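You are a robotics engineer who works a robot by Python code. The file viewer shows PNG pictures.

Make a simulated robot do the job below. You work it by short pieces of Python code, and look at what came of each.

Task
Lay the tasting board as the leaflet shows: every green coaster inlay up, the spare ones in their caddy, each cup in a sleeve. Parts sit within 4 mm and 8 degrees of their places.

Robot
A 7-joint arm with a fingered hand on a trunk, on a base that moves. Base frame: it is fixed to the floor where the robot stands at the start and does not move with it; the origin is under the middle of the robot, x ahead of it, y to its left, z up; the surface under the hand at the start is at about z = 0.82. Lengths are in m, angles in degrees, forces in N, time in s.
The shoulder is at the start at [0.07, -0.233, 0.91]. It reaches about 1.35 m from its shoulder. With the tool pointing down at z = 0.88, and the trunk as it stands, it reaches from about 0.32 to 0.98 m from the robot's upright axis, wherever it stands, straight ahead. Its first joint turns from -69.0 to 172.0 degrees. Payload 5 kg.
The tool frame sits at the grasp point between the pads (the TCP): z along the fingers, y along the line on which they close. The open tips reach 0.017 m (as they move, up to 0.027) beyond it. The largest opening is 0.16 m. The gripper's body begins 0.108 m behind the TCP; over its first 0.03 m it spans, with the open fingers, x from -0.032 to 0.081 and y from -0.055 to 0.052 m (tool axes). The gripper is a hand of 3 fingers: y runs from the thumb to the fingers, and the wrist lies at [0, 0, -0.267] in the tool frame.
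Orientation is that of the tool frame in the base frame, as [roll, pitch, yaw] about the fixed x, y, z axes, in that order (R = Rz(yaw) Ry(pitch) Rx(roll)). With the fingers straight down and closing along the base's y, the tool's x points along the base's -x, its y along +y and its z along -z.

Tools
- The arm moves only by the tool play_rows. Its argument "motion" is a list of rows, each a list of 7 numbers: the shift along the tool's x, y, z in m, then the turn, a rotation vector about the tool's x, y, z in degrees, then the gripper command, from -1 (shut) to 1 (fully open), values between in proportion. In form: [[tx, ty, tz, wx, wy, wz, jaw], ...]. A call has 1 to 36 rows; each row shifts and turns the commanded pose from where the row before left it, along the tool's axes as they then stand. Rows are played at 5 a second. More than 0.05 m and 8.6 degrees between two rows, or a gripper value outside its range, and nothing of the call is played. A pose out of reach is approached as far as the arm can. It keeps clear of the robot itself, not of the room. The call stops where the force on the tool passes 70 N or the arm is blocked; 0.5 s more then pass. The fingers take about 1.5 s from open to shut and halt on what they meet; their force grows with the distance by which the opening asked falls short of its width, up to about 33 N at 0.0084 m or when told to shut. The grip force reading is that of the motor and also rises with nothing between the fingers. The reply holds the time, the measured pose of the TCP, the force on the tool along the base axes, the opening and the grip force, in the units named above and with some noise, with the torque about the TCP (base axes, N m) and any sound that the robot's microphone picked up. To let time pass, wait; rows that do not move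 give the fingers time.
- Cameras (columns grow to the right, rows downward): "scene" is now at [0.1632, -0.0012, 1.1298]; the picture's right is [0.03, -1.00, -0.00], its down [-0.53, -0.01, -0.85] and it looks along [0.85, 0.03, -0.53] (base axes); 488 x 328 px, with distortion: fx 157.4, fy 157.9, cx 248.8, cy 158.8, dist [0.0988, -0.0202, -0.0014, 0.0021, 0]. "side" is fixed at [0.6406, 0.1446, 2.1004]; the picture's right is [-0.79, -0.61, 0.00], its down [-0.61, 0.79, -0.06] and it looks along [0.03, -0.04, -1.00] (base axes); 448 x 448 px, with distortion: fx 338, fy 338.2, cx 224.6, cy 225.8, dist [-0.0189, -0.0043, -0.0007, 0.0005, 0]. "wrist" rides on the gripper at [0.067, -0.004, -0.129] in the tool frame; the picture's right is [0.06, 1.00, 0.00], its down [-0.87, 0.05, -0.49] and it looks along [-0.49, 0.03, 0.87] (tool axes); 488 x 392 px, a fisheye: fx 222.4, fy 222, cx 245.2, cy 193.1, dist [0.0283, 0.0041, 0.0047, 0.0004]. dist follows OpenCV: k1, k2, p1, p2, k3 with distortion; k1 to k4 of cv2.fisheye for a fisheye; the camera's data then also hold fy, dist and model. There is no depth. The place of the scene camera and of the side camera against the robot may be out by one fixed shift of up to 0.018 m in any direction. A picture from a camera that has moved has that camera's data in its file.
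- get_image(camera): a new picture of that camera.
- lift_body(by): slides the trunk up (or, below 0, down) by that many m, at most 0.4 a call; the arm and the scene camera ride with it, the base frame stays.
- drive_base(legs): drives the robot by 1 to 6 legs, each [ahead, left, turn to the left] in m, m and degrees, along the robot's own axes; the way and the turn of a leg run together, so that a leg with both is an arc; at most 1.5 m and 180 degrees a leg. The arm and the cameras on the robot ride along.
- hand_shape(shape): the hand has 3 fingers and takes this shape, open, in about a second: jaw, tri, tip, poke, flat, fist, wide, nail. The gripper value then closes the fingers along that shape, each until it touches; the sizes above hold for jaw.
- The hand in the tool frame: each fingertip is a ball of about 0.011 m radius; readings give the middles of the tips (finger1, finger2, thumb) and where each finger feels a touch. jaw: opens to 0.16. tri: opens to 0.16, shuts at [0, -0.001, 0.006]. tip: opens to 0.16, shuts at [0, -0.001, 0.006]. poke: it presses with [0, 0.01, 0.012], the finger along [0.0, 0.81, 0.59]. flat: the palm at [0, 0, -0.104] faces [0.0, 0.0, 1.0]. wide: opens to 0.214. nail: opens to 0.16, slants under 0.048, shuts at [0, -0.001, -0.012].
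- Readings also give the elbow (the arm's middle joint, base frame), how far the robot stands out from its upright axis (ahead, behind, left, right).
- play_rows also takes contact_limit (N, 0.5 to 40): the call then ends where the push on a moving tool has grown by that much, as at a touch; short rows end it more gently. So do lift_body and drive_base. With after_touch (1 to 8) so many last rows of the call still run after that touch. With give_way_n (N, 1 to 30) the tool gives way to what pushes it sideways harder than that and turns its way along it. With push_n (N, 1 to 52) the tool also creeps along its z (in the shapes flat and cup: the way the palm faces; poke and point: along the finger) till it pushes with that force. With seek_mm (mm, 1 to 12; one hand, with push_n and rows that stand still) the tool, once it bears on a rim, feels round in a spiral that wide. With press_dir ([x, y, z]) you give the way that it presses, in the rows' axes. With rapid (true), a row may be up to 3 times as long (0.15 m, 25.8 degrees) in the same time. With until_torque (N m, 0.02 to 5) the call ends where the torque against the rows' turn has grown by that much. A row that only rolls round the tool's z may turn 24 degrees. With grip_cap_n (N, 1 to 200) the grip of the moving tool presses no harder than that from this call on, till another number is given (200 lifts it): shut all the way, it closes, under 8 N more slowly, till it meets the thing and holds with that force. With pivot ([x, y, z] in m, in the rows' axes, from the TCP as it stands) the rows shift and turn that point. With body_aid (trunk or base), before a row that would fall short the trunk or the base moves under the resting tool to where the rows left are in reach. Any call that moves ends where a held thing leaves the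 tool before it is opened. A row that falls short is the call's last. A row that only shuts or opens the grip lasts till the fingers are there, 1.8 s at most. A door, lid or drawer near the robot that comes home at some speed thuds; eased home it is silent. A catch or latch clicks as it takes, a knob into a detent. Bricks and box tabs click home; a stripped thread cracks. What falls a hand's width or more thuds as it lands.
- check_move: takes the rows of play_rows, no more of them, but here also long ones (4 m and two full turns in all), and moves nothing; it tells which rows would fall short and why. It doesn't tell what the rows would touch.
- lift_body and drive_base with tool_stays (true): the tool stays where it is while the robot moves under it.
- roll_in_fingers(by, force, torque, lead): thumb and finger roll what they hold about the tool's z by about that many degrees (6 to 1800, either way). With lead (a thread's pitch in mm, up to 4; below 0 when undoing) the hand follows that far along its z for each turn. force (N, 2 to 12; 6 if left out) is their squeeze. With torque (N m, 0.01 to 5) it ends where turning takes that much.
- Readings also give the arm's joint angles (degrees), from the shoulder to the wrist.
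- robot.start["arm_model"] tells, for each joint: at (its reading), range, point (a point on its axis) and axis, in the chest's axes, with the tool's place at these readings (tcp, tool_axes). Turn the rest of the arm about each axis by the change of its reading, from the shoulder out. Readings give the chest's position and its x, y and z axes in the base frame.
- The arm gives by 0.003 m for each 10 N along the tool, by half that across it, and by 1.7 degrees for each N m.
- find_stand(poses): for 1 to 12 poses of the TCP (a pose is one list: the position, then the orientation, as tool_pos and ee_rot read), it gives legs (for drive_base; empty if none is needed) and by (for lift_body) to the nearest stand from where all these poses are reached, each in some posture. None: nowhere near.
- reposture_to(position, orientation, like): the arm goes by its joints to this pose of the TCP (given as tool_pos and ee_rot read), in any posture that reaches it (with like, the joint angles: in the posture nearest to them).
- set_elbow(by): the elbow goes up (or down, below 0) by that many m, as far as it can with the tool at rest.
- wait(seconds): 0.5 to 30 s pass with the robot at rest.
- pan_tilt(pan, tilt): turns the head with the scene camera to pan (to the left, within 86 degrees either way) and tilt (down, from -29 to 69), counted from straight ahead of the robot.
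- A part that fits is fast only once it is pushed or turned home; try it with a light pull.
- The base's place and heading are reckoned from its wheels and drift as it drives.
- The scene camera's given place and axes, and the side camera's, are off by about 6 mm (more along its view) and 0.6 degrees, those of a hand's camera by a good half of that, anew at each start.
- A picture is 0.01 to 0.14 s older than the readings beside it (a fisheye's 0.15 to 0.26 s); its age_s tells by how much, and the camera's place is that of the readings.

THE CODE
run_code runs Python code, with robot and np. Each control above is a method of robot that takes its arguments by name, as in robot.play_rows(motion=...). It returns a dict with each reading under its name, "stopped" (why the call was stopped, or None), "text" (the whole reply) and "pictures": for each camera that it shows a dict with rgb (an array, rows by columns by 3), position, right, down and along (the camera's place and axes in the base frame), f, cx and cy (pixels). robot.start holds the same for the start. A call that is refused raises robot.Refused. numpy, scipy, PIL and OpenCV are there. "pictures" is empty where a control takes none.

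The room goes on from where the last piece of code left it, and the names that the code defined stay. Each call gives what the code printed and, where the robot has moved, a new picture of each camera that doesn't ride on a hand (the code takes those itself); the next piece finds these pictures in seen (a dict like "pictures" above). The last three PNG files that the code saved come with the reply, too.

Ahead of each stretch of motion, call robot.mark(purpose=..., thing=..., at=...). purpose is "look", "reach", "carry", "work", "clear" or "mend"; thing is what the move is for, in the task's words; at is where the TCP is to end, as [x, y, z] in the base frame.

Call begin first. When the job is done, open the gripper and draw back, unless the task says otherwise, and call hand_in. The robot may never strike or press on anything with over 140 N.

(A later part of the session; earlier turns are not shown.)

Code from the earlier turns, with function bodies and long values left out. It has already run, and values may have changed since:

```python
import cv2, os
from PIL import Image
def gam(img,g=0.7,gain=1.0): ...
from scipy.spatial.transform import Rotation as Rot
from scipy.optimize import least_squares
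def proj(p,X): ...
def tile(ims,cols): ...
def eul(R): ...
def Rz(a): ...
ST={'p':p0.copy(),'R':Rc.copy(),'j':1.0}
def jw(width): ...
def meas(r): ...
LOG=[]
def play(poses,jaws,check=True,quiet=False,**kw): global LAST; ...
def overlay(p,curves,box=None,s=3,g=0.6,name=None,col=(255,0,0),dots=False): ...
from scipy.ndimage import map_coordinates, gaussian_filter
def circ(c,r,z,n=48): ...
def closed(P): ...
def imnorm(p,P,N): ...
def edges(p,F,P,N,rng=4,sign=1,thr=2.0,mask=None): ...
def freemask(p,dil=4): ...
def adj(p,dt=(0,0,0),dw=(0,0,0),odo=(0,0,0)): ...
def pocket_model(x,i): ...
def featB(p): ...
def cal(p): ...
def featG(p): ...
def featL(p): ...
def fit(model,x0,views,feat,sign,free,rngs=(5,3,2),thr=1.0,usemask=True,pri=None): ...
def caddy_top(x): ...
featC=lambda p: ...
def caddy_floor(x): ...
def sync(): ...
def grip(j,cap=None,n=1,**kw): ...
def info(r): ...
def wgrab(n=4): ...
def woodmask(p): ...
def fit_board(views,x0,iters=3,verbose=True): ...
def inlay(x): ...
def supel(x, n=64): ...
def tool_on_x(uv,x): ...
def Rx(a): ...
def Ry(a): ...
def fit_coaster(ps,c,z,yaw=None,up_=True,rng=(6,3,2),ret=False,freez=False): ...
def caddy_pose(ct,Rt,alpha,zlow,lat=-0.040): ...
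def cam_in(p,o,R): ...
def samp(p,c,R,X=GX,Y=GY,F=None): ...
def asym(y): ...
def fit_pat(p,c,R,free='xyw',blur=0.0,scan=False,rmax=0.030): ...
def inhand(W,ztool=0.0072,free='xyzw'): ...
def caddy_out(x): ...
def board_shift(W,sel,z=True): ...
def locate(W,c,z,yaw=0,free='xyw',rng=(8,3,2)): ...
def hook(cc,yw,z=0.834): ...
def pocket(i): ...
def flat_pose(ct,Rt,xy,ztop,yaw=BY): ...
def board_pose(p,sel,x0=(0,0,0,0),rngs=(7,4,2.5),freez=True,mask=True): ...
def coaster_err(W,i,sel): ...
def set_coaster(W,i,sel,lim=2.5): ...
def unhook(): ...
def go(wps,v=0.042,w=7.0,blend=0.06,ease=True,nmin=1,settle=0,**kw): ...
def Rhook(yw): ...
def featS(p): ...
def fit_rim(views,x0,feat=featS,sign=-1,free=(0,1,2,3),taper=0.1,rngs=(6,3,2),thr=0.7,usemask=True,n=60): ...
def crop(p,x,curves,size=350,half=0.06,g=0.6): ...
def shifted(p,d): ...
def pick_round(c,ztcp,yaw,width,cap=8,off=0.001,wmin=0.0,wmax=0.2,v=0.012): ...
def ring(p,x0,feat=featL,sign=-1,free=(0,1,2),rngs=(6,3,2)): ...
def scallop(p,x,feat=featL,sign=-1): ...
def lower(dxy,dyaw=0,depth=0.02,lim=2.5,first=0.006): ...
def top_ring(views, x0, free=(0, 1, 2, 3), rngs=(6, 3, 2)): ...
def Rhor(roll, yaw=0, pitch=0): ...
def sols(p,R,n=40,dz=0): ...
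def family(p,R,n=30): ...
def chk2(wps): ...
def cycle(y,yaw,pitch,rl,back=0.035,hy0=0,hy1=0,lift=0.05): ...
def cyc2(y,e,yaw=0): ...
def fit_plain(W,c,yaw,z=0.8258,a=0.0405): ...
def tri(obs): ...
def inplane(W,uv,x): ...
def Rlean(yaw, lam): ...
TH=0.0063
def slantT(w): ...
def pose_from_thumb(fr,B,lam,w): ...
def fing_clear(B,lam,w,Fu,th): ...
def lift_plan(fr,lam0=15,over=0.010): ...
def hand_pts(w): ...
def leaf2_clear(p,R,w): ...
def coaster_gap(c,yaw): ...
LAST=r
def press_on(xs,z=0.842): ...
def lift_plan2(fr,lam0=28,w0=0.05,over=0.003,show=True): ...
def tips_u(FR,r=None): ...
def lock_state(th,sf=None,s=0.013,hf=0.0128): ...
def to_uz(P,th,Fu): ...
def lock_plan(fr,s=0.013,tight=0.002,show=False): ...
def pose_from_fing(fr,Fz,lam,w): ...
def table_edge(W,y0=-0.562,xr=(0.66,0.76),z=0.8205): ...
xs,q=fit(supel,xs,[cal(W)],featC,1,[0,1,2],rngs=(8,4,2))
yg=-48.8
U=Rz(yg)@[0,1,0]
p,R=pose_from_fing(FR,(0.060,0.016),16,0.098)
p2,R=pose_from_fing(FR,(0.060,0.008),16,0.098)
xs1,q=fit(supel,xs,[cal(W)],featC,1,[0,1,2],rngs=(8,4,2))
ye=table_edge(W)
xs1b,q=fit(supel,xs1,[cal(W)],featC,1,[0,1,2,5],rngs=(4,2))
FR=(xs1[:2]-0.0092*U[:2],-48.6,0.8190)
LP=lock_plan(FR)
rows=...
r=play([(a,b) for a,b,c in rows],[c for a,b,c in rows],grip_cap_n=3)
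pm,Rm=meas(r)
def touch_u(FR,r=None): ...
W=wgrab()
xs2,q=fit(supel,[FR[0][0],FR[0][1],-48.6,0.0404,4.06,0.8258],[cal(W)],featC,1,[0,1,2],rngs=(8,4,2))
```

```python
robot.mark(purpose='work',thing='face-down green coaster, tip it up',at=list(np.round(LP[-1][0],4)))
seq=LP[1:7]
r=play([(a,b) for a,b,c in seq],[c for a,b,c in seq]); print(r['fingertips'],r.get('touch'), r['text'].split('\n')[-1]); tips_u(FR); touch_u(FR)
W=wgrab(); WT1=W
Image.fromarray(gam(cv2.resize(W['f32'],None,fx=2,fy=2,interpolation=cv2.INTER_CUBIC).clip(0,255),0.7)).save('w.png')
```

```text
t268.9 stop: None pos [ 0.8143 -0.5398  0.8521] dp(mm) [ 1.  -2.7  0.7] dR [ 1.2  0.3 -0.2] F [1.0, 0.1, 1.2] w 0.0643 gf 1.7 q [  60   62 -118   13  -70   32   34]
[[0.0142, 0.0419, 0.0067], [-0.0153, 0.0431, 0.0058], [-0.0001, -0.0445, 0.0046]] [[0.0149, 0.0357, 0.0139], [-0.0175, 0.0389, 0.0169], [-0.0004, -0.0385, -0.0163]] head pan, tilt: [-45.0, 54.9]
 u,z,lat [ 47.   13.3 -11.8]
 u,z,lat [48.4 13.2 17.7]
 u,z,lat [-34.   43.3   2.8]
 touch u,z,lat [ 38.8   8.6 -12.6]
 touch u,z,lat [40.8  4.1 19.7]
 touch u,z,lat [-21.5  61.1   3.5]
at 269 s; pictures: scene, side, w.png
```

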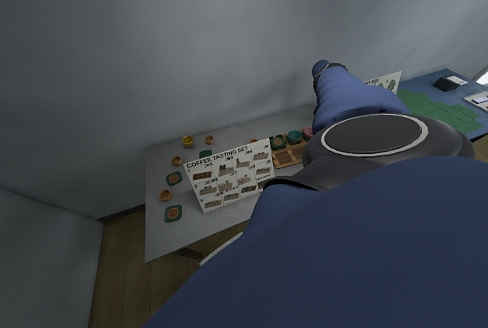

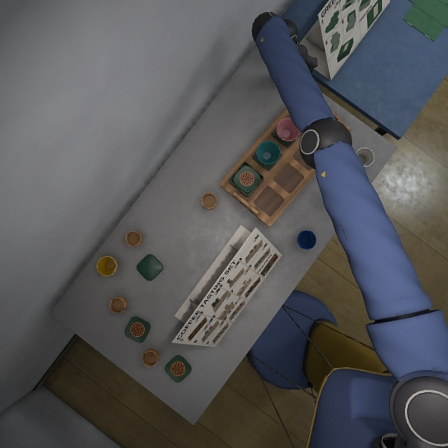

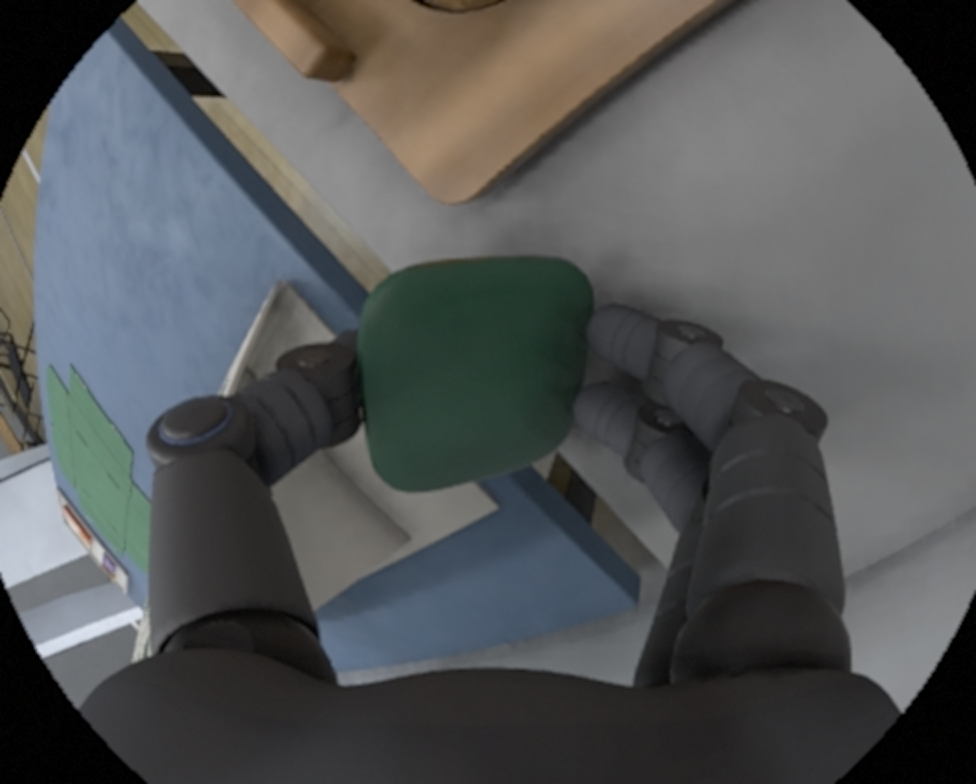

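```python
def lock_plan2(fr,tab,s,Fu,tight=0.002,wl=None,show=True):
    out=[]
    for th,sf in tab:
        Fc,Bc,w,lam,be=lock_state(th,sf,s)
        B=to_uz(Bc,th,Fu); Fz=to_uz(Fc,th,Fu); p,R=pose_from_thumb(fr,B,lam,w); wc=w-tight
        if wl is not None and wl-wc<0.0032: wc=wl if wl-wc<0.0016 else wl-0.0032
        wl=wc; out.append((p,R,jw(wc)))
        if show: print(th,'w %.1f cmd %.1f lam %.1f beta %.0f'%(w*1e3,wc*1e3,lam,be),'thumb',np.round(B*1e3,1),'fingers',np.round(Fz*1e3,1),'tcp',p)
    return out
TAB2=[(46,None),(51,0.009),(56,0.018),(60,0.027),(63.5,0.035),(66.5,0.042),(69,0.0475),(71.5,0.052),(73.5,0.055),(75.5,0.0575),(77.5,0.0595),(79,0.061)]
FR2=(FR[0]+Rz(FR[1])[:2,:2]@[0.003,0],FR[1],FR[2])
LP2=lock_plan2(FR2,TAB2,0.0185,0.038)
print(meas(LAST)[0],eul(Rz(-FR[1])@meas(LAST)[1]),ST['p'])
print(chk2([(a,b) for a,b,c in LP2])['text'])
```

```text
46 w 65.5 cmd 63.5 lam -20.4 beta 38 thumb [-33.5  42.9] fingers [47.6 12.8] tcp [ 0.8145 -0.5401  0.8513]
51 w 58.1 cmd 56.1 lam -23.0 beta 43 thumb [-28.2  47.8] fingers [44.6 16.9] tcp [ 0.8155 -0.5392  0.8557]
56 w 47.7 cmd 45.7 lam -23.9 beta 50 thumb [-21.8  51.6] fingers [41.  23.8] tcp [ 0.8166 -0.5382  0.8609]
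60 w 37.2 cmd 35.2 lam -22.7 beta 58 thumb [-15.5  53.7] fingers [38.2 31.3] tcp [ 0.8178 -0.5371  0.8658]
63.5 w 27.7 cmd 25.7 lam -20.0 beta 67 thumb [-9.3 55.1] fingers [36.5 38.4] tcp [ 0.8194 -0.5358  0.8701]
66.5 w 19.3 cmd 17.3 lam -15.9 beta 77 thumb [-3.1 55.8] fingers [35.7 44.8] tcp [ 0.8212 -0.5342  0.8739]
69 w 12.6 cmd 10.6 lam -11.0 beta 86 thumb [ 2.8 56.4] fingers [35.7 50. ] tcp [ 0.8231 -0.5325  0.877 ]
71.5 w 8.8 cmd 6.8 lam -5.1 beta 96 thumb [ 6.8 57. ] fingers [36.5 54.3] tcp [ 0.8245 -0.5313  0.8796]
73.5 w 7.5 cmd 6.8 lam -0.2 beta 103 thumb [ 9.  57.3] fingers [37.5 57.2] tcp [ 0.8254 -0.5305  0.8813]
75.5 w 6.8 cmd 3.6 lam 4.0 beta 110 thumb [11.2 57.7] fingers [38.9 59.6] tcp [ 0.8265 -0.5295  0.8827]
77.5 w 6.4 cmd 3.6 lam 7.3 beta 115 thumb [13.4 58. ] fingers [40.5 61.5] tcp [ 0.8277 -0.5285  0.8838]
79 w 6.3 cmd 3.6 lam 9.7 beta 119 thumb [15.  58.3] fingers [41.9 62.9] tcp [ 0.8286 -0.5276  0.8846]
[ 0.8143 -0.5398  0.8521] [-160.9   -1.1  179.8] [ 0.8133 -0.5371  0.8514]
every row is in reach
fingertips at the last pose, as now bent (base frame): [[0.848, -0.489, 0.886], [0.869, -0.511, 0.886], [0.794, -0.556, 0.872]]
at 269 s; pictures: scene, side
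```

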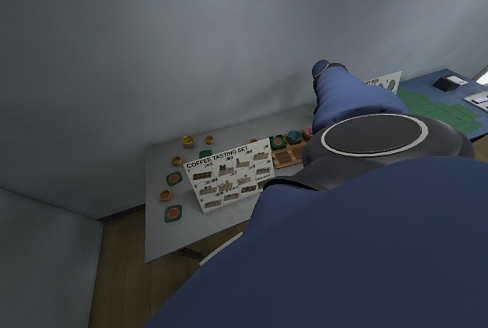

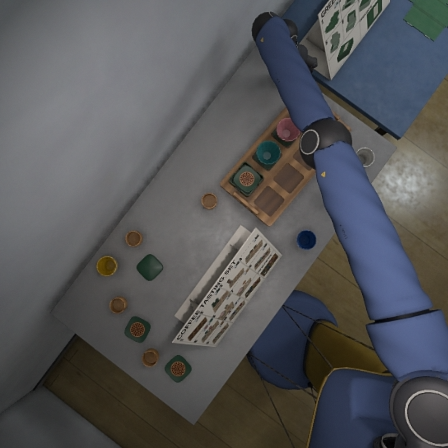

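```python
sync()
seq=LP2[1:]
r=play([(a,b) for a,b,c in seq],[c for a,b,c in seq]); print(r['fingertips'],r.get('touch'), r['text'].split('\n')[-1]); tips_u(FR); touch_u(FR)
W=wgrab(); WT2=W
Image.fromarray(gam(cv2.resize(W['f32'],None,fx=2,fy=2,interpolation=cv2.INTER_CUBIC).clip(0,255),0.7)).save('w.png')
```

```text
t271.6 stop: None pos [ 0.8251 -0.5243  0.8841] dp(mm) [-3.5  3.3 -0.5] dR [-1.  -0.2  0.2] F [0.0, -0.6, -0.6] w 0.0044 gf 0.1 q [  63   87 -105   49  -46   30   47]
[[0.0149, 0.0127, 0.0065], [-0.0156, 0.0122, 0.0057], [0.0004, -0.0133, 0.0049]] None head pan, tilt: [-45.0, 55.0]
 u,z,lat [ 41.5  60.5 -16.7]
 u,z,lat [41.  61.7 13.8]
 u,z,lat [15.6 58.1 -2.1]
at 272 s; pictures: scene, side, w.png
```

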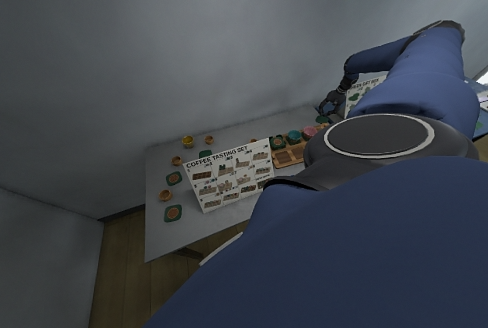

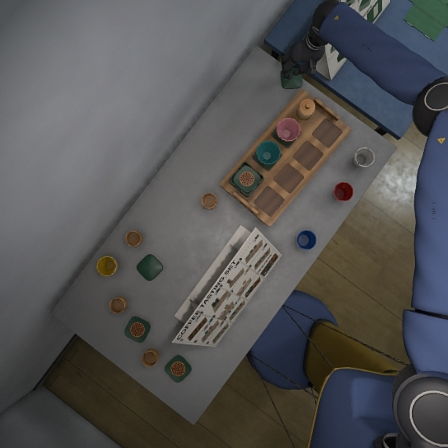

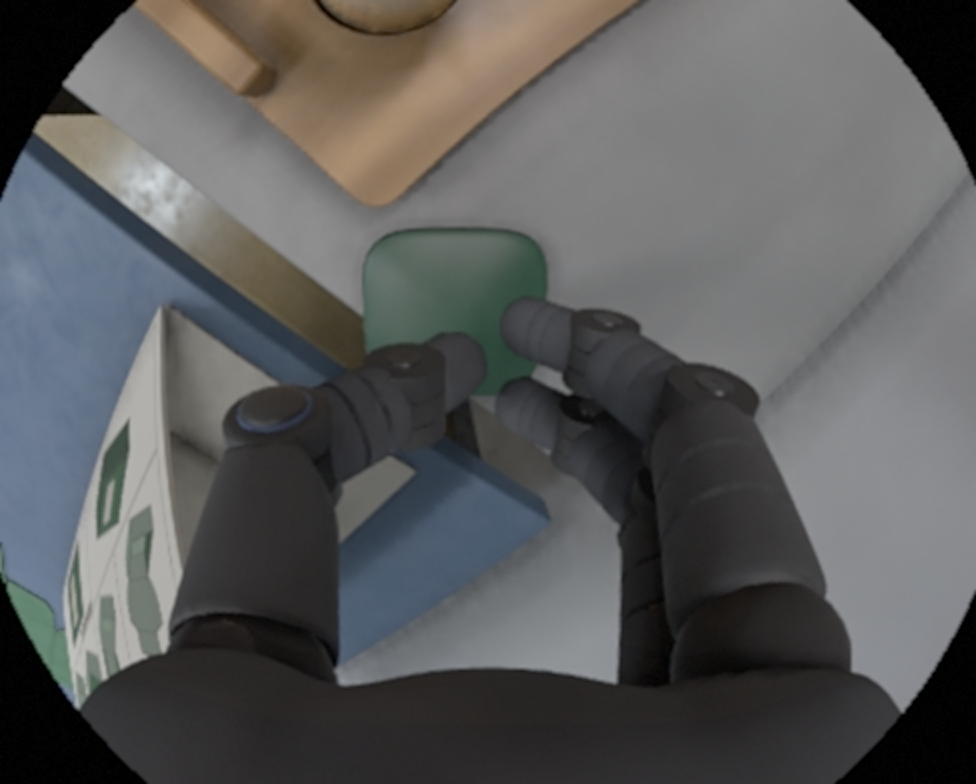

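```python
xs,q=fit(supel,[0.826,-0.526,-48,0.0404,4.06,0.8258],[cal(W)],featC,1,[0,1,2],rngs=(10,6,3,2)); print(xs,q); ye=table_edge(W); print('coaster inside by',xs[1]-ye)
U=Rz(FR[1])@[0,1,0]; d=xs[:2]-FR[0]; print('moved along u',d@U[:2]*1e3,'lat',d@np.cross(U,[0,0,1])[:2]*1e3)
o=overlay(cal(W),[supel(xs)[0],np.array([[x,ye,0.8205] for x in np.arange(0.7,1.0,0.005)])],(120,60,320,260),4,0.7,'w.png',dots=True)
print(LOG[-1]['text'][-600:])
```

```text
[  0.8235  -0.5305 -47.5875   0.0404   4.06     0.8258] (0.07, 32)
 table edge [-0.5583] (0.69, 24)
coaster inside by 0.0277788242257323
moved along u 22.641038531123094 lat 1.7586195249399112
02, -0.01, 0.01]
grip_width: 0.0044
finger_force: 0.1
shape: jaw
fingertips: [[0.0149, 0.0127, 0.0065], [-0.0156, 0.0122, 0.0057], [0.0004, -0.0133, 0.0049]]
joint angles: [63.1, 86.9, -105.2, 49.3, -46.3, 30.2, 47.4]
elbow: [0.4408, -0.3379, 1.4491]
joints allow a turn about the tool's z of: [130.0, -220.0]
trunk travel left (down, up): [-0.877, 0.063]
robot x, y, heading: [-0.0033, 0.333, 24.4]
stands out: [0.459, 0.28, 0.28, 1.194]
chest position: [0.0041, 0.3225, 1.4863]
chest axes: [[0.9092, 0.4164, -0.0018], [-0.4164, 0.9092, 0.0079], [0.0049, -0.0064, 1.0]]
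head pan, tilt: [-45.0, 55.0]
at 272 s; pictures: w.png
```

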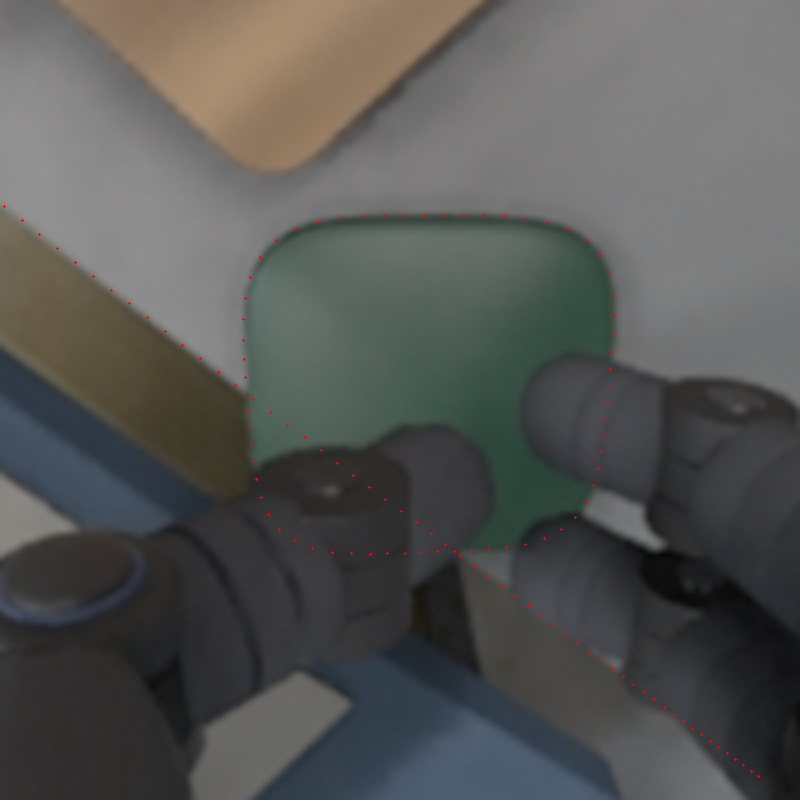

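```python
yg=xs[2]; U=Rz(yg)@[0,1,0]; FR=(xs[:2]-0.021*U[:2],yg,0.8190); sync()
p,R=pose_from_fing(FR,(0.074,0.026),12.5,0.111); print(leaf2_clear(p,R,0.111),leaf2_clear(*pose_from_fing(FR,(0.073,0.0128),12.5,0.111),0.111))
robot.mark(purpose='mend',thing='face-down green coaster, its overhanging edge',at=list(np.round(lock_plan(FR)[0][0],4)))
r=go([(p+[0.002,0.002,0.022],R,jw(0.111)),(p,)],v=0.012,blend=0.008,settle=2,grip_cap_n=200); tips_u(FR)
W=wgrab(); xs,q=fit(supel,xs,[cal(W)],featC,1,[0,1,2],rngs=(8,4,2)); print(xs,q); ye=table_edge(W); print('coaster inside by',xs[1]-ye)
o=overlay(cal(W),[supel(xs)[0],np.array([[x,ye,0.8205] for x in np.arange(0.7,1.0,0.005)])],(20,20,420,320),2.4,0.7,'w.png',dots=True)
```

```text
(np.float64(19.7), array([ 0.   , -0.089, -0.063])) (np.float64(17.2), array([ 0.   , -0.089, -0.063]))
t274.0 stop: None pos [ 0.8151 -0.5386  0.8352] dp(mm) [ 0.4 -0.  -1.5] dR [-0.1  0.1 -0.4] F [-0.9, 0.4, 1.0] w 0.1086 gf 0.1 q [  53   84 -106   45  -33   39   54]
 u,z,lat [ 75.2  24.4 -14.3]
 u,z,lat [75.  23.9 15.5]
 u,z,lat [-55.4  -2.8  -0.3]
[  0.8216  -0.5326 -48.0192   0.0404   4.06     0.8258] (0.27, 44)
 table edge [-0.5606] (0.35, 25)
coaster inside by 0.028001136851842467
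at 274 s; pictures: scene, side, w.png
```

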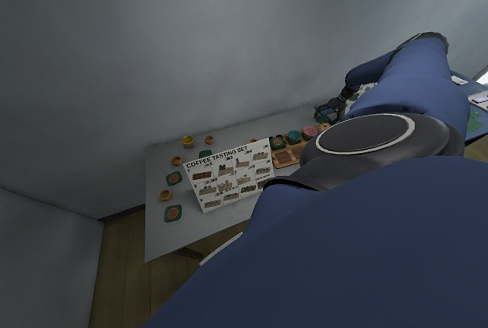

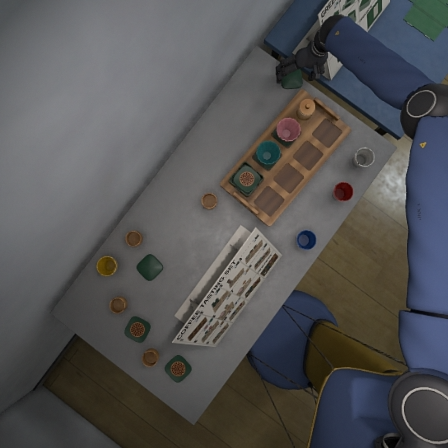

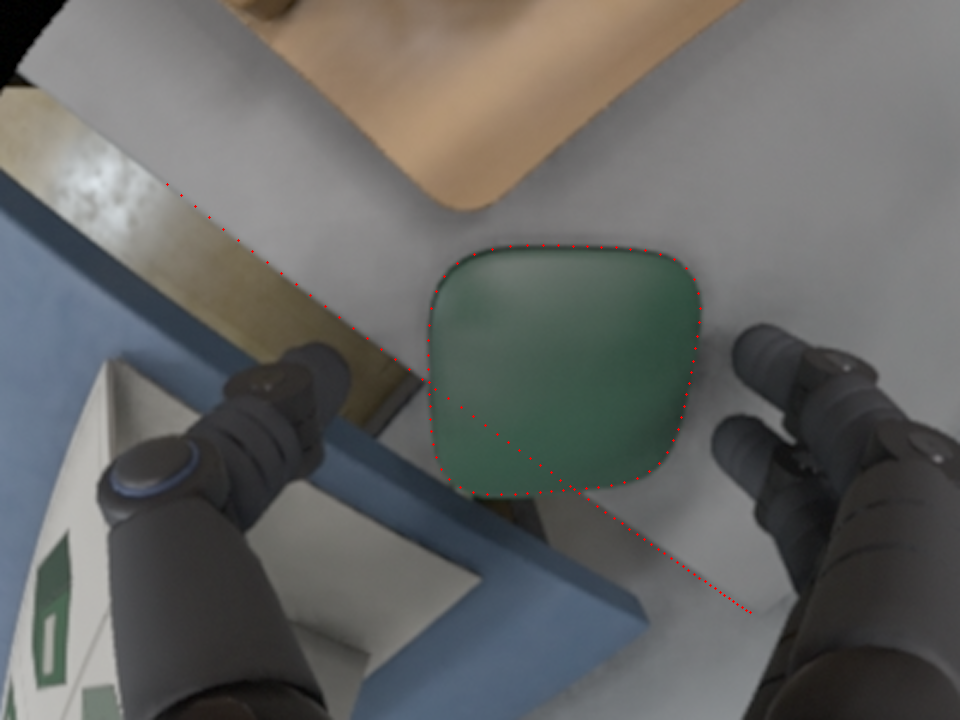

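```python
yg=xs[2]; U=Rz(yg)@[0,1,0]; FR=(xs[:2]-0.018*U[:2],yg,0.8190); sync()
LP=lock_plan(FR)
rows=[pose_from_fing(FR,(u,h),l,w)+(jw(w),) for u,h,l,w in [(0.073,0.018,12.7,0.108),(0.069,0.0135,13.2,0.104),(0.065,0.0128,13.9,0.099),(0.061,0.0128,14.6,0.094),(0.057,0.0128,15.4,0.089),(0.053,0.0128,16.3,0.084),(0.0495,0.0128,17.2,0.079)]]+[LP[0]]*2
r=play([(a,b) for a,b,c in rows],[c for a,b,c in rows],grip_cap_n=4); print(r['fingertips'],r.get('touch'),r.get('mean force')); tips_u(FR); touch_u(FR)
W=wgrab(); xs2,q=fit(supel,[FR[0][0],FR[0][1],yg,0.0404,4.06,0.8258],[cal(W)],featC,1,[0,1,2],rngs=(8,4,2)); print(xs2,q,FR)
o=overlay(cal(W),[supel(xs2)[0],np.array([[x,ye,0.8205] for x in np.arange(0.7,1.0,0.005)])],(120,70,380,280),3.5,0.6,'w.png',dots=True)
```

```text
t276.3 stop: None pos [ 0.8072 -0.5458  0.823 ] dp(mm) [-0.7 -0.8  1. ] dR [ 0.3 -0.1  0.3] F [0.6, 0.3, 0.4] w 0.0774 gf 4.5 q [  42   84 -102   44  -18   44   62]
[[0.0152, 0.0495, 0.0062], [-0.0153, 0.0561, 0.0064], [-0.0007, -0.0464, 0.0046]] [[0.0145, 0.04, 0.0112], None, None] None
 u,z,lat [ 47.4  13.5 -15.3]
 u,z,lat [53.9 15.3 15.2]
 u,z,lat [-44.2 -14.8   1. ]
 touch u,z,lat [ 39.9   5.8 -14.6]
 touch none
 touch none
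[  0.8091  -0.5465 -44.6435   0.0404   4.06     0.8258] (0.16, 34) (array([ 0.8082, -0.5447]), np.float64(-48.01921245174235), 0.819)
at 276 s; pictures: scene, side, w.png
```

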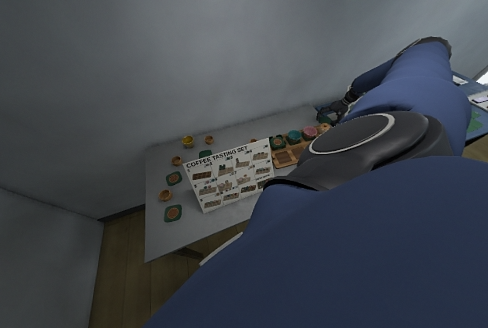

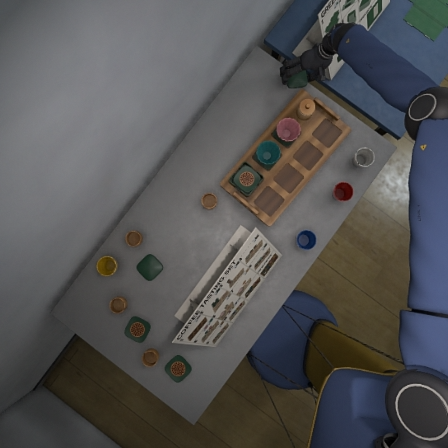

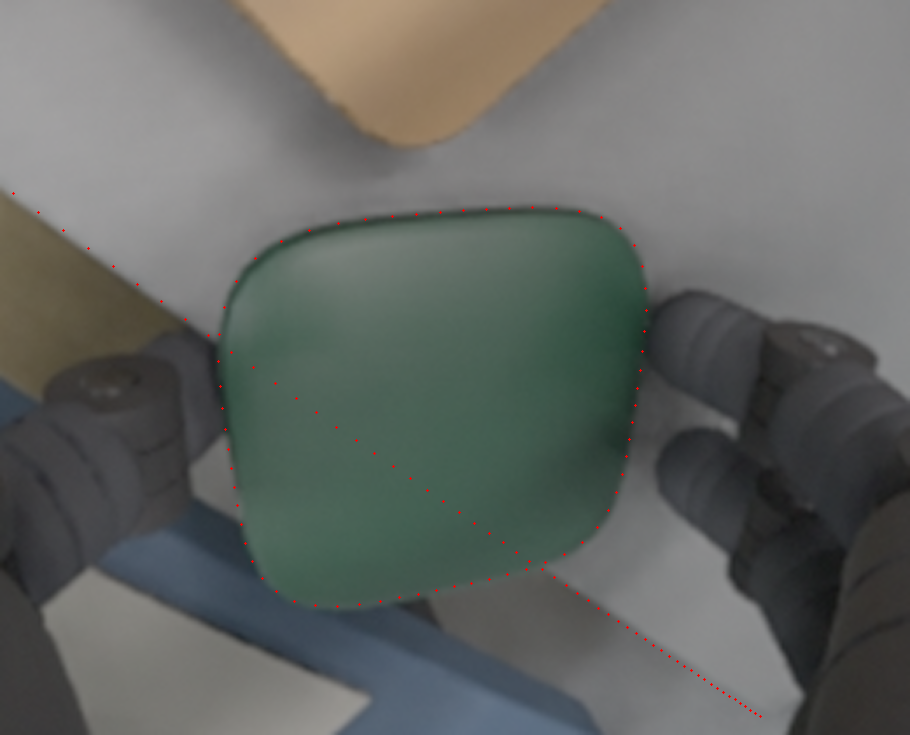

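```python
r=play([(ST['p'],ST['R'])]*3,[ST['j']]*3,check=False); print(r['fingertips'],r.get('touch'),r.get('mean force')); tips_u(FR); touch_u(FR)
```

```text
t277.4 stop: None pos [ 0.8073 -0.5458  0.8232] dp(mm) [-0.6 -0.8  1.2] dR [ 0.3 -0.1  0.3] F [-0.1, -0.1, 1.1] w 0.074 gf 0.6 q [  42   84 -102   44  -18   45   62]
[[0.0155, 0.048, 0.0068], [-0.0149, 0.0518, 0.0061], [-0.0005, -0.0456, 0.0044]] [[0.0142, 0.0399, 0.0105], None, [0.0002, -0.0391, -0.0112]] [0.14, -0.02, 0.71]
 u,z,lat [ 46.2  12.7 -15.5]
 u,z,lat [49.8 14.5 14.8]
 u,z,lat [-43.4 -14.1   0.9]
 touch u,z,lat [ 39.7   6.6 -14.2]
 touch none
 touch u,z,lat [-42.1   2.7   0.2]
at 277 s; pictures: scene, side
```

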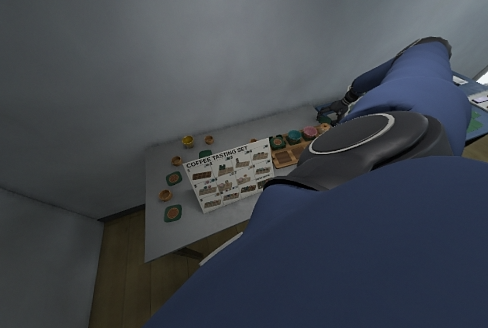

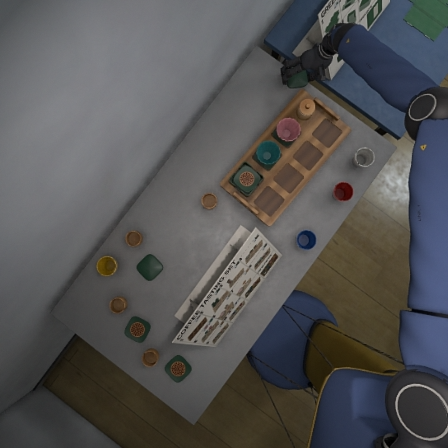

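```python
robot.mark(purpose='work',thing='face-down green coaster, tip it up',at=list(np.round(LP[3][0]+0.03*U,4)))
p0,R0_,j0=LP[0]; dz=np.array([0,0,-0.0005])
seq=[(p0,R0_,j0)]*3+[(LP[1][0]+dz,LP[1][1],j0),(LP[2][0]+dz,LP[2][1],j0),(LP[3][0]+dz+0.001*U,Rlean(FR[1],0),LP[3][2])]
seq+=[(LP[3][0]+dz+d*U,Rlean(FR[1],0),LP[3][2]) for d in (0.006,0.014,0.022,0.028,0.030)]
r=play([(a,b) for a,b,c in seq],[c for a,b,c in seq]); print(r['fingertips'],r.get('touch')); tips_u(FR); touch_u(FR)
W=wgrab(); WT1=W
Image.fromarray(gam(cv2.resize(W['f32'],None,fx=2,fy=2,interpolation=cv2.INTER_CUBIC).clip(0,255),0.7)).save('w.png')
```

```text
t280.1 stop: None pos [ 0.834  -0.5228  0.8391] dp(mm) [1.6 0.1 2.4] dR [ 0.3 -0.2  0.4] F [0.5, -0.5, 2.4] w 0.067 gf 0.9 q [  59   77 -105   37  -53   30   44]
[[0.0147, 0.0445, 0.0069], [-0.0153, 0.0498, 0.0062], [-0.0002, -0.0433, 0.0055]] [[0.014, 0.0372, 0.0122], None, [-0.0016, -0.0427, 0.0014]]
 u,z,lat [ 78.2  13.5 -14.1]
 u,z,lat [83.7 14.1 15.9]
 u,z,lat [-9.5 14.4  1.5]
 touch u,z,lat [ 71.    8.1 -13.3]
 touch none
 touch u,z,lat [-8.9 18.5  2.9]
at 280 s; pictures: scene, side, w.png
```

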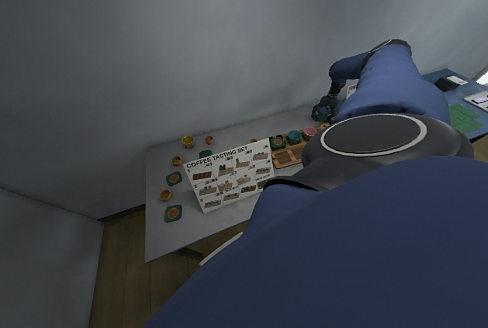

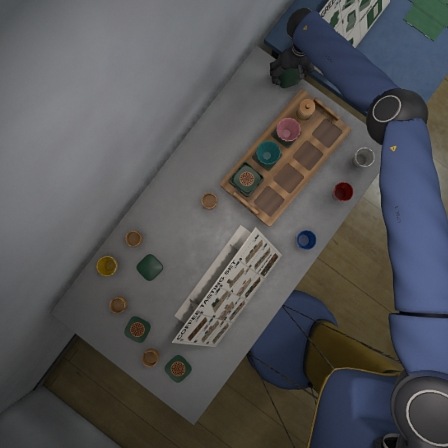

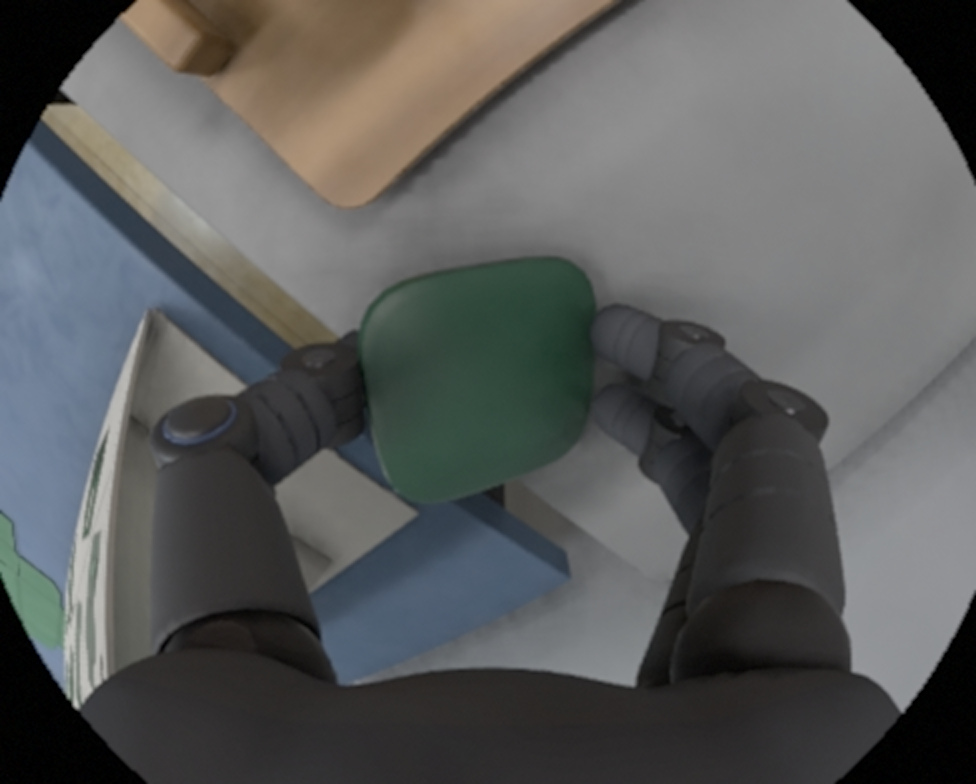

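```python
p=ST['p']+[0,0,0.0012]; R=Rlean(FR[1]+2,-1.0)
r=play([(p,R)]*5,[jw(0.045)]*5,check=False,grip_cap_n=8); print(r['fingertips'],r.get('touch'),r.get('mean force')); tips_u(FR); touch_u(FR)
W=wgrab(); WT2=W
Image.fromarray(gam(cv2.resize(W['f32'],None,fx=2,fy=2,interpolation=cv2.INTER_CUBIC).clip(0,255),0.7)).save('w.png')
```

```text
t281.3 stop: None pos [ 0.8327 -0.5234  0.8421] dp(mm) [ 0.3 -0.5  4.2] dR [ 0.3 -0.4  0. ] F [0.6, -0.7, 6.1] w 0.0581 gf 8.0 q [  60   77 -106   38  -54   29   42]
[[0.0153, 0.0403, 0.006], [-0.0153, 0.0442, 0.006], [0.0, -0.0366, 0.004]] [[0.0135, 0.037, 0.0155], [-0.0161, 0.0405, 0.0141], [0.0012, -0.0354, -0.0183]] [-0.17, 0.23, 5.24]
 u,z,lat [ 72.1  16.7 -16.2]
 u,z,lat [77.1 16.7 14.3]
 u,z,lat [-4.2 19.4  1.8]
 touch u,z,lat [ 68.8   7.3 -14.2]
 touch u,z,lat [73.3  8.6 15.2]
 touch u,z,lat [-2.8 41.7  0.6]
at 281 s; pictures: scene, side, w.png
```

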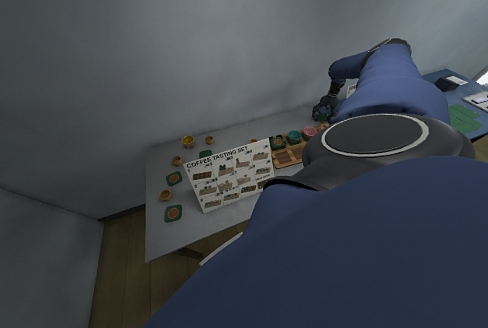

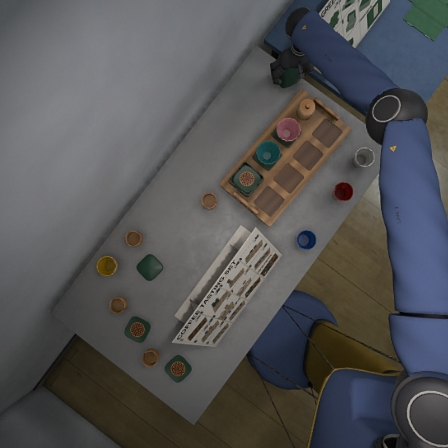

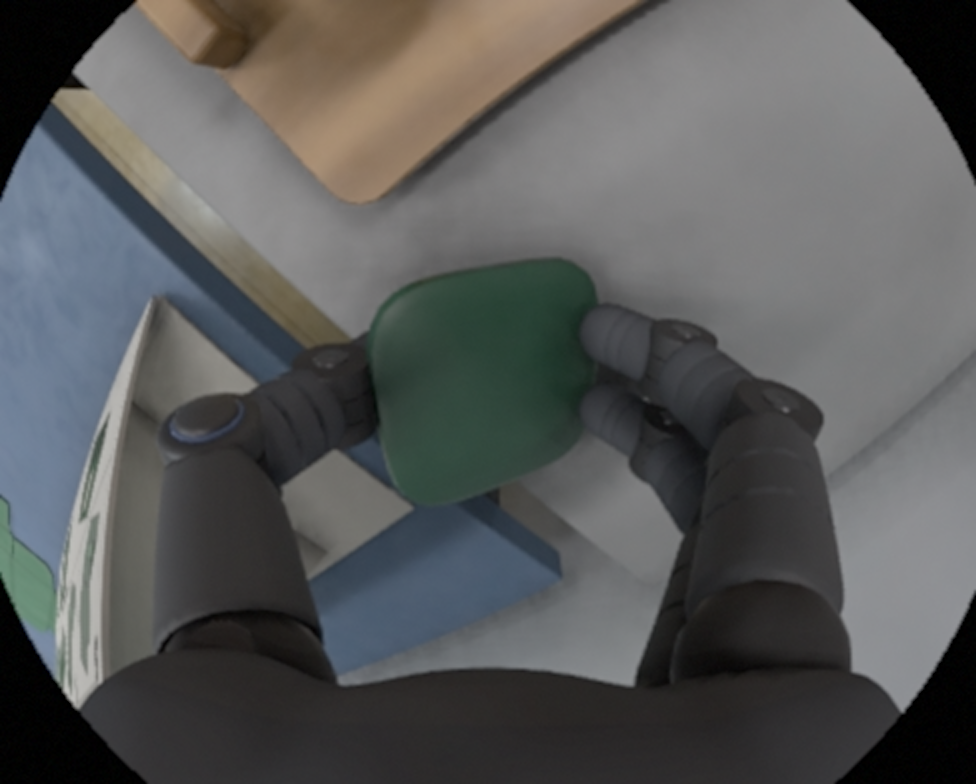

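```python
r=play([(ST['p'],ST['R'])]*8,[-1]*8,check=False,grip_cap_n=8,push_n=1.5); print(r['fingertips'],r.get('touch'),r.get('mean force')); tips_u(FR); touch_u(FR); print(r['text'].split('\n')[-1])
W=wgrab(); WT2=W
Image.fromarray(gam(cv2.resize(W['f32'],None,fx=2,fy=2,interpolation=cv2.INTER_CUBIC).clip(0,255),0.7)).save('w.png')
```

```text
t283.1 stop: None pos [ 0.832  -0.5242  0.8443] dp(mm) [-0.4 -1.3  6.4] dR [ 0.3 -0.3  0. ] F [0.2, 0.4, 5.2] w 0.0542 gf 8.1 q [  60   78 -106   38  -54   28   41]
[[0.0137, 0.0399, 0.0065], [-0.0154, 0.042, 0.0068], [0.0001, -0.0348, 0.0042]] [[0.0099, 0.0399, 0.0179], [-0.0202, 0.0405, 0.0169], [0.0001, -0.0328, -0.0189]] [-0.16, -0.02, 3.92]
 u,z,lat [ 70.7  18.4 -14.4]
 u,z,lat [73.8 18.1 14.6]
 u,z,lat [-3.5 21.5  1.8]
 touch u,z,lat [ 70.7   7.  -10.6]
 touch u,z,lat [72.4  8.  19.4]
 touch u,z,lat [-1.2 44.5  1.7]
head pan, tilt: [-45.0, 55.0]
at 283 s; pictures: scene, side, w.png
```

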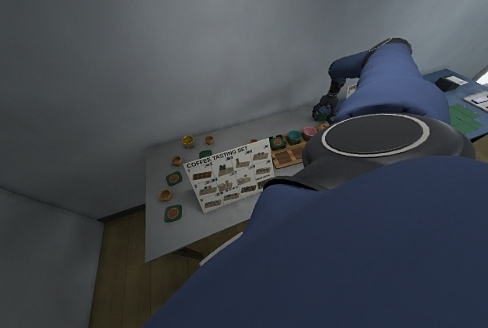

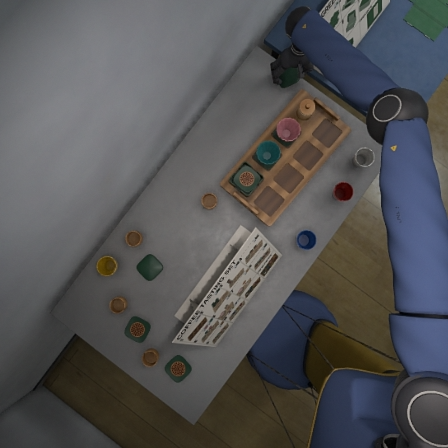

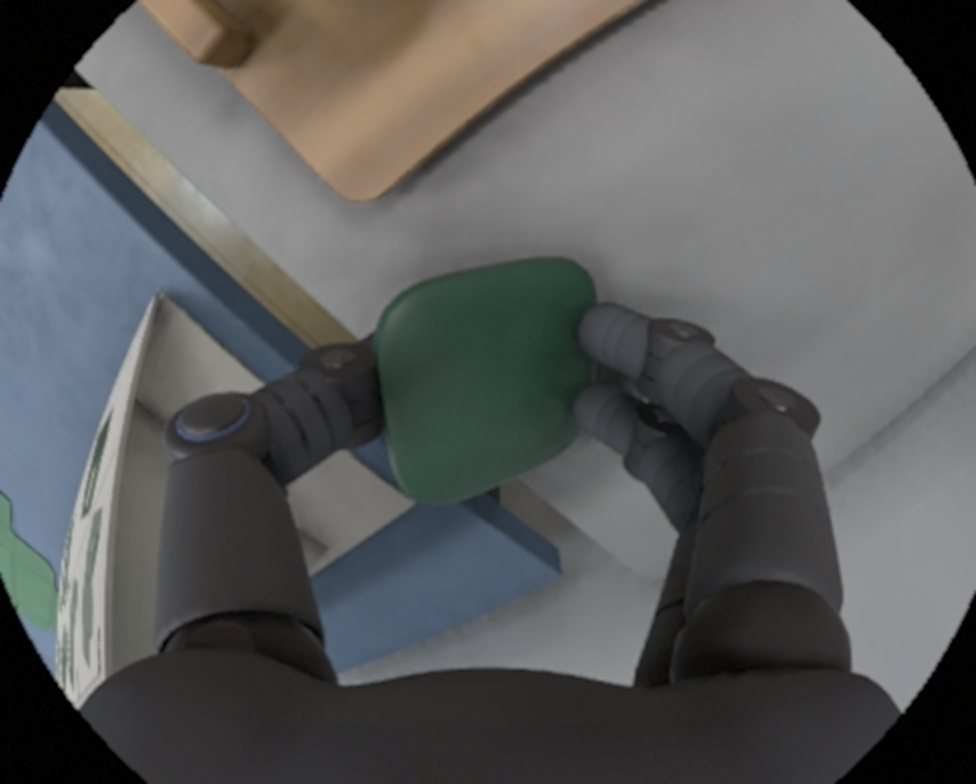

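```python
def rise(n,dz,cap=8,du=0.0,dlam=0.0,pic=True):
    p=ST['p'].copy(); R=ST['R']; U=Rz(FR[1])@[0,1,0]; ax=Rz(FR[1])@[1,0,0]
    ps=[(p+[0,0,dz*(k+1)]+du*(k+1)*U,Rot.from_rotvec(ax*np.radians(dlam*(k+1))).as_matrix()@R) for k in range(n)]
    r=play(ps,[-1]*n,check=False,grip_cap_n=cap); print(r['fingertips'],r.get('touch')); tips_u(FR); touch_u(FR)
    if pic:
        W=wgrab(); Image.fromarray(gam(cv2.resize(W['f32'][60:300,100:400],None,fx=3,fy=3,interpolation=cv2.INTER_CUBIC).clip(0,255),0.7)).save('w.png')
    return r
r=rise(10,0.0008)
```

```text
t285.6 stop: None pos [ 0.8323 -0.5227  0.8515] dp(mm) [ 0.3  1.5 -0.8] dR [-0.1  0.1  0.1] F [1.2, 0.7, -0.4] w 0.0184 gf 7.8 q [  62   78 -106   39  -55   27   41]
[[0.0147, 0.0163, 0.0054], [-0.015, 0.0221, 0.0044], [-0.0003, -0.0147, 0.0031]] [[0.0132, 0.0072, 0.0094], [-0.0173, 0.0145, 0.0103], [0.0017, -0.0053, -0.0032]]
 u,z,lat [ 48.3  26.9 -15.5]
 u,z,lat [55.2 27.8 13.9]
 u,z,lat [17.9 29.6  0.6]
 touch u,z,lat [ 39.2  23.  -13.7]
 touch u,z,lat [47.6 22.  16.5]
 touch u,z,lat [27.3 35.8 -1.7]
at 286 s; pictures: scene, side, w.png
```

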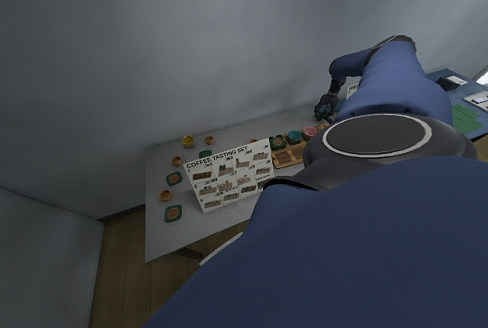

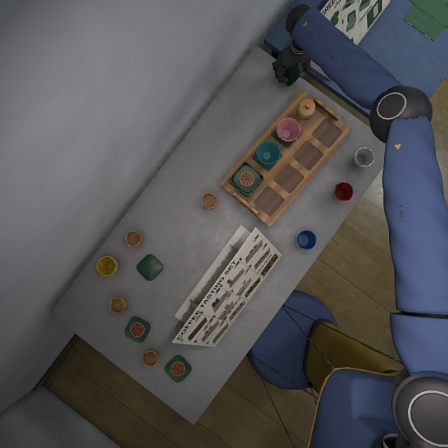

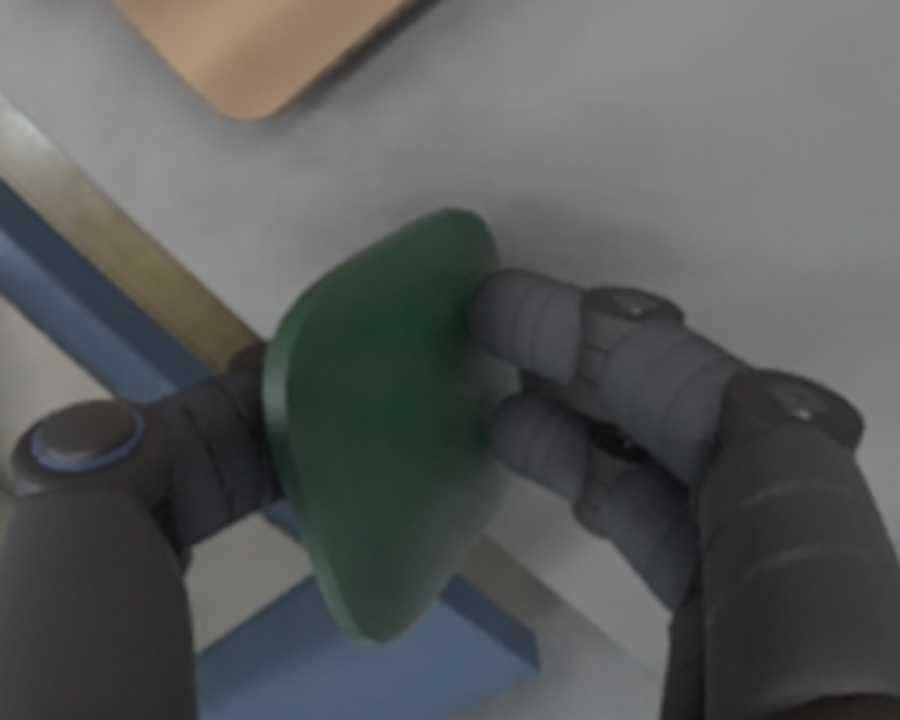

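```python
WT3=wgrab()
r=rise(7,0.0012)
```

```text
t287.5 stop: None pos [ 0.8331 -0.5237  0.8603] dp(mm) [ 1.1  0.5 -0.4] dR [-0.1  0.1  0. ] F [-0.7, 0.6, 0.3] w 0.0102 gf 7.6 q [  63   79 -106   40  -56   26   40]
[[0.0154, 0.0122, 0.0055], [-0.0147, 0.0191, 0.0047], [0.0002, -0.0117, 0.0028]] [[0.0129, 0.0038, 0.0049], [-0.0173, 0.0097, 0.0049], [0.0023, -0.0018, 0.0019]]
 u,z,lat [ 44.1  35.6 -14.8]
 u,z,lat [52.1 36.3 15.1]
 u,z,lat [20.8 38.7  1.3]
 touch u,z,lat [ 35.8  36.3 -12. ]
 touch u,z,lat [42.8 36.3 18. ]
 touch u,z,lat [30.6 39.4 -1.2]
at 287 s; pictures: scene, side, w.png
```

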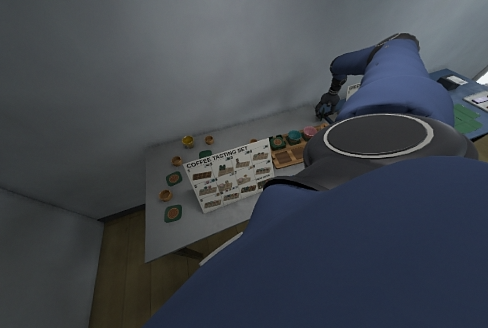

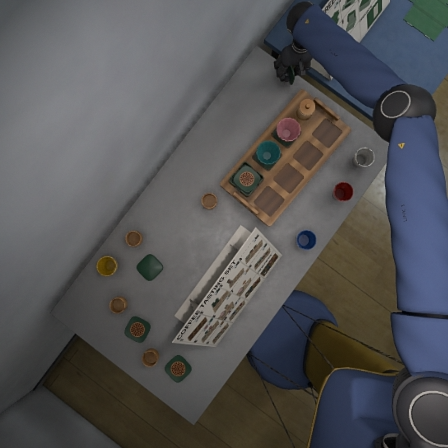

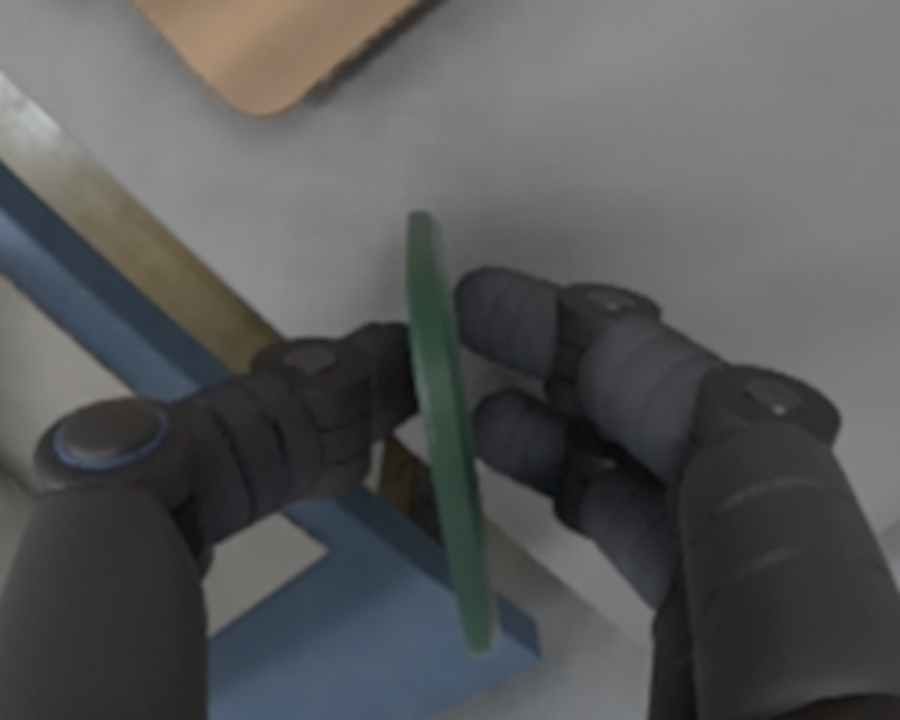

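```python
WT4=wgrab(6)
def slab_pts(n=120):
    t=np.linspace(0,2*np.pi,n,endpoint=False); c,s=np.cos(t),np.sin(t); r=(np.abs(c)**4.2+np.abs(s)**4.2)**(-1/4.2)
    return np.vstack([np.c_[0.0415*r*c,0.0415*r*s,np.full(n,TH/2)],np.c_[0.0395*r*c,0.0395*r*s,np.full(n,-TH/2)]])   # +z = inlay side
SL=slab_pts()
def fit_slab(p,c,R,free=range(6),rngs=(6,3,2),pri=None,thr=0.8):
    F=featG(p); x=np.zeros(6); free=list(free)
    def pose(x): return c+x[:3]*1e-3,Rot.from_rotvec(np.radians(x[3:])).as_matrix()@R
    for rg in rngs:
        cc,RR=pose(x); uv=proj(p,cc+SL@RR.T); h=cv2.convexHull(uv.astype(np.float32),returnPoints=False).ravel(); P=uv[h]
        T=np.roll(P,-1,0)-np.roll(P,1,0); N=np.c_[T[:,1],-T[:,0]]; N/=np.linalg.norm(N,axis=1,keepdims=True); N*=np.sign(((P-P.mean(0))*N).sum(1))[:,None]
        s=np.arange(-rg,rg+1e-6,0.25); q=P[:,None]+s[None,:,None]*N[:,None]; pr=map_coordinates(gaussian_filter(F,0.7),[q[...,1],q[...,0]],order=1,mode='nearest'); g=-np.gradient(pr,0.25,axis=1); i=g.argmax(1); ok=(g.max(1)>thr)&(i>0)&(i<len(s)-1); E=P+s[i][:,None]*N
        def res(y):
            xx=x.copy(); xx[free]=y; cc,RR=pose(xx); r=((proj(p,cc+SL[h]@RR.T)-E)*N).sum(1)[ok]
            return r if pri is None else np.r_[r,pri(cc,RR,xx)]
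        so=least_squares(res,x[free],loss='cauchy',f_scale=0.7); x[free]=so.x
    print(' slab',np.round(x,1),'med %.2f n %d'%(np.median(np.abs(so.fun)),ok.sum())); return pose(x)
def tool_cam(W): pm,Rm=W['tool']; return cam_in(cal(W),pm,Rm)
# frame in the tool: coaster x lateral, z = inlay normal (toward the thumb)
def Rslab(yaw,tilt): return Rz(yaw)@Rx(tilt)@np.array([[1.,0,0],[0,0,-1],[0,1,0]])
p3=tool_cam(WT3); c3,R3=fit_slab(p3,np.array([0,0.0,-0.003]),Rslab(-12,-30),rngs=(10,6,3,2))
print('WT3',c3,np.round(R3,2)); pm,Rm=WT3['tool']; print('lowest',(pm+(c3+SL@R3.T)@Rm.T)[:,2].min(),'edge dir',Rm@R3[:,0])
p4=tool_cam(WT4); c4,R4=fit_slab(p4,np.array([0,0.0035,0.0]),Rslab(-12,0),free=[0,1,2,3,5],rngs=(8,5,3,2))
print('WT4',c4,np.round(R4,2)); pm,Rm=WT4['tool']; print('lowest',(pm+(c4+SL@R4.T)@Rm.T)[:,2].min(),'edge dir',Rm@R4[:,0])
Image.fromarray(tile([overlay(p3,[c3+SL@R3.T],(160,100,320,290),4,0.6,dots=True),overlay(p4,[c4+SL@R4.T],(160,100,320,290),4,0.6,dots=True)],2)).save('w.png')
```

```text
slab [-14.2  -1.8   8.4   2.5  17.3   1.9] med 0.52 n 81
WT3 [-0.0142 -0.0018  0.0054] [[ 0.94  0.34 -0.  ]
 [-0.17  0.46 -0.87]
 [-0.3   0.82  0.49]]
lowest 0.8036785303621603 edge dir [-0.7723  0.5592  0.3014]
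 slab [-24.    2.1  22.7   0.7   0.   -1.6] med 0.42 n 110
WT4 [-0.024   0.0056  0.0227] [[ 0.97 -0.   -0.24]
 [-0.24 -0.01 -0.97]
 [-0.    1.   -0.01]]
lowest 0.796119034817092 edge dir [-0.8443  0.5358  0.0061]
at 287 s; pictures: w.png
```

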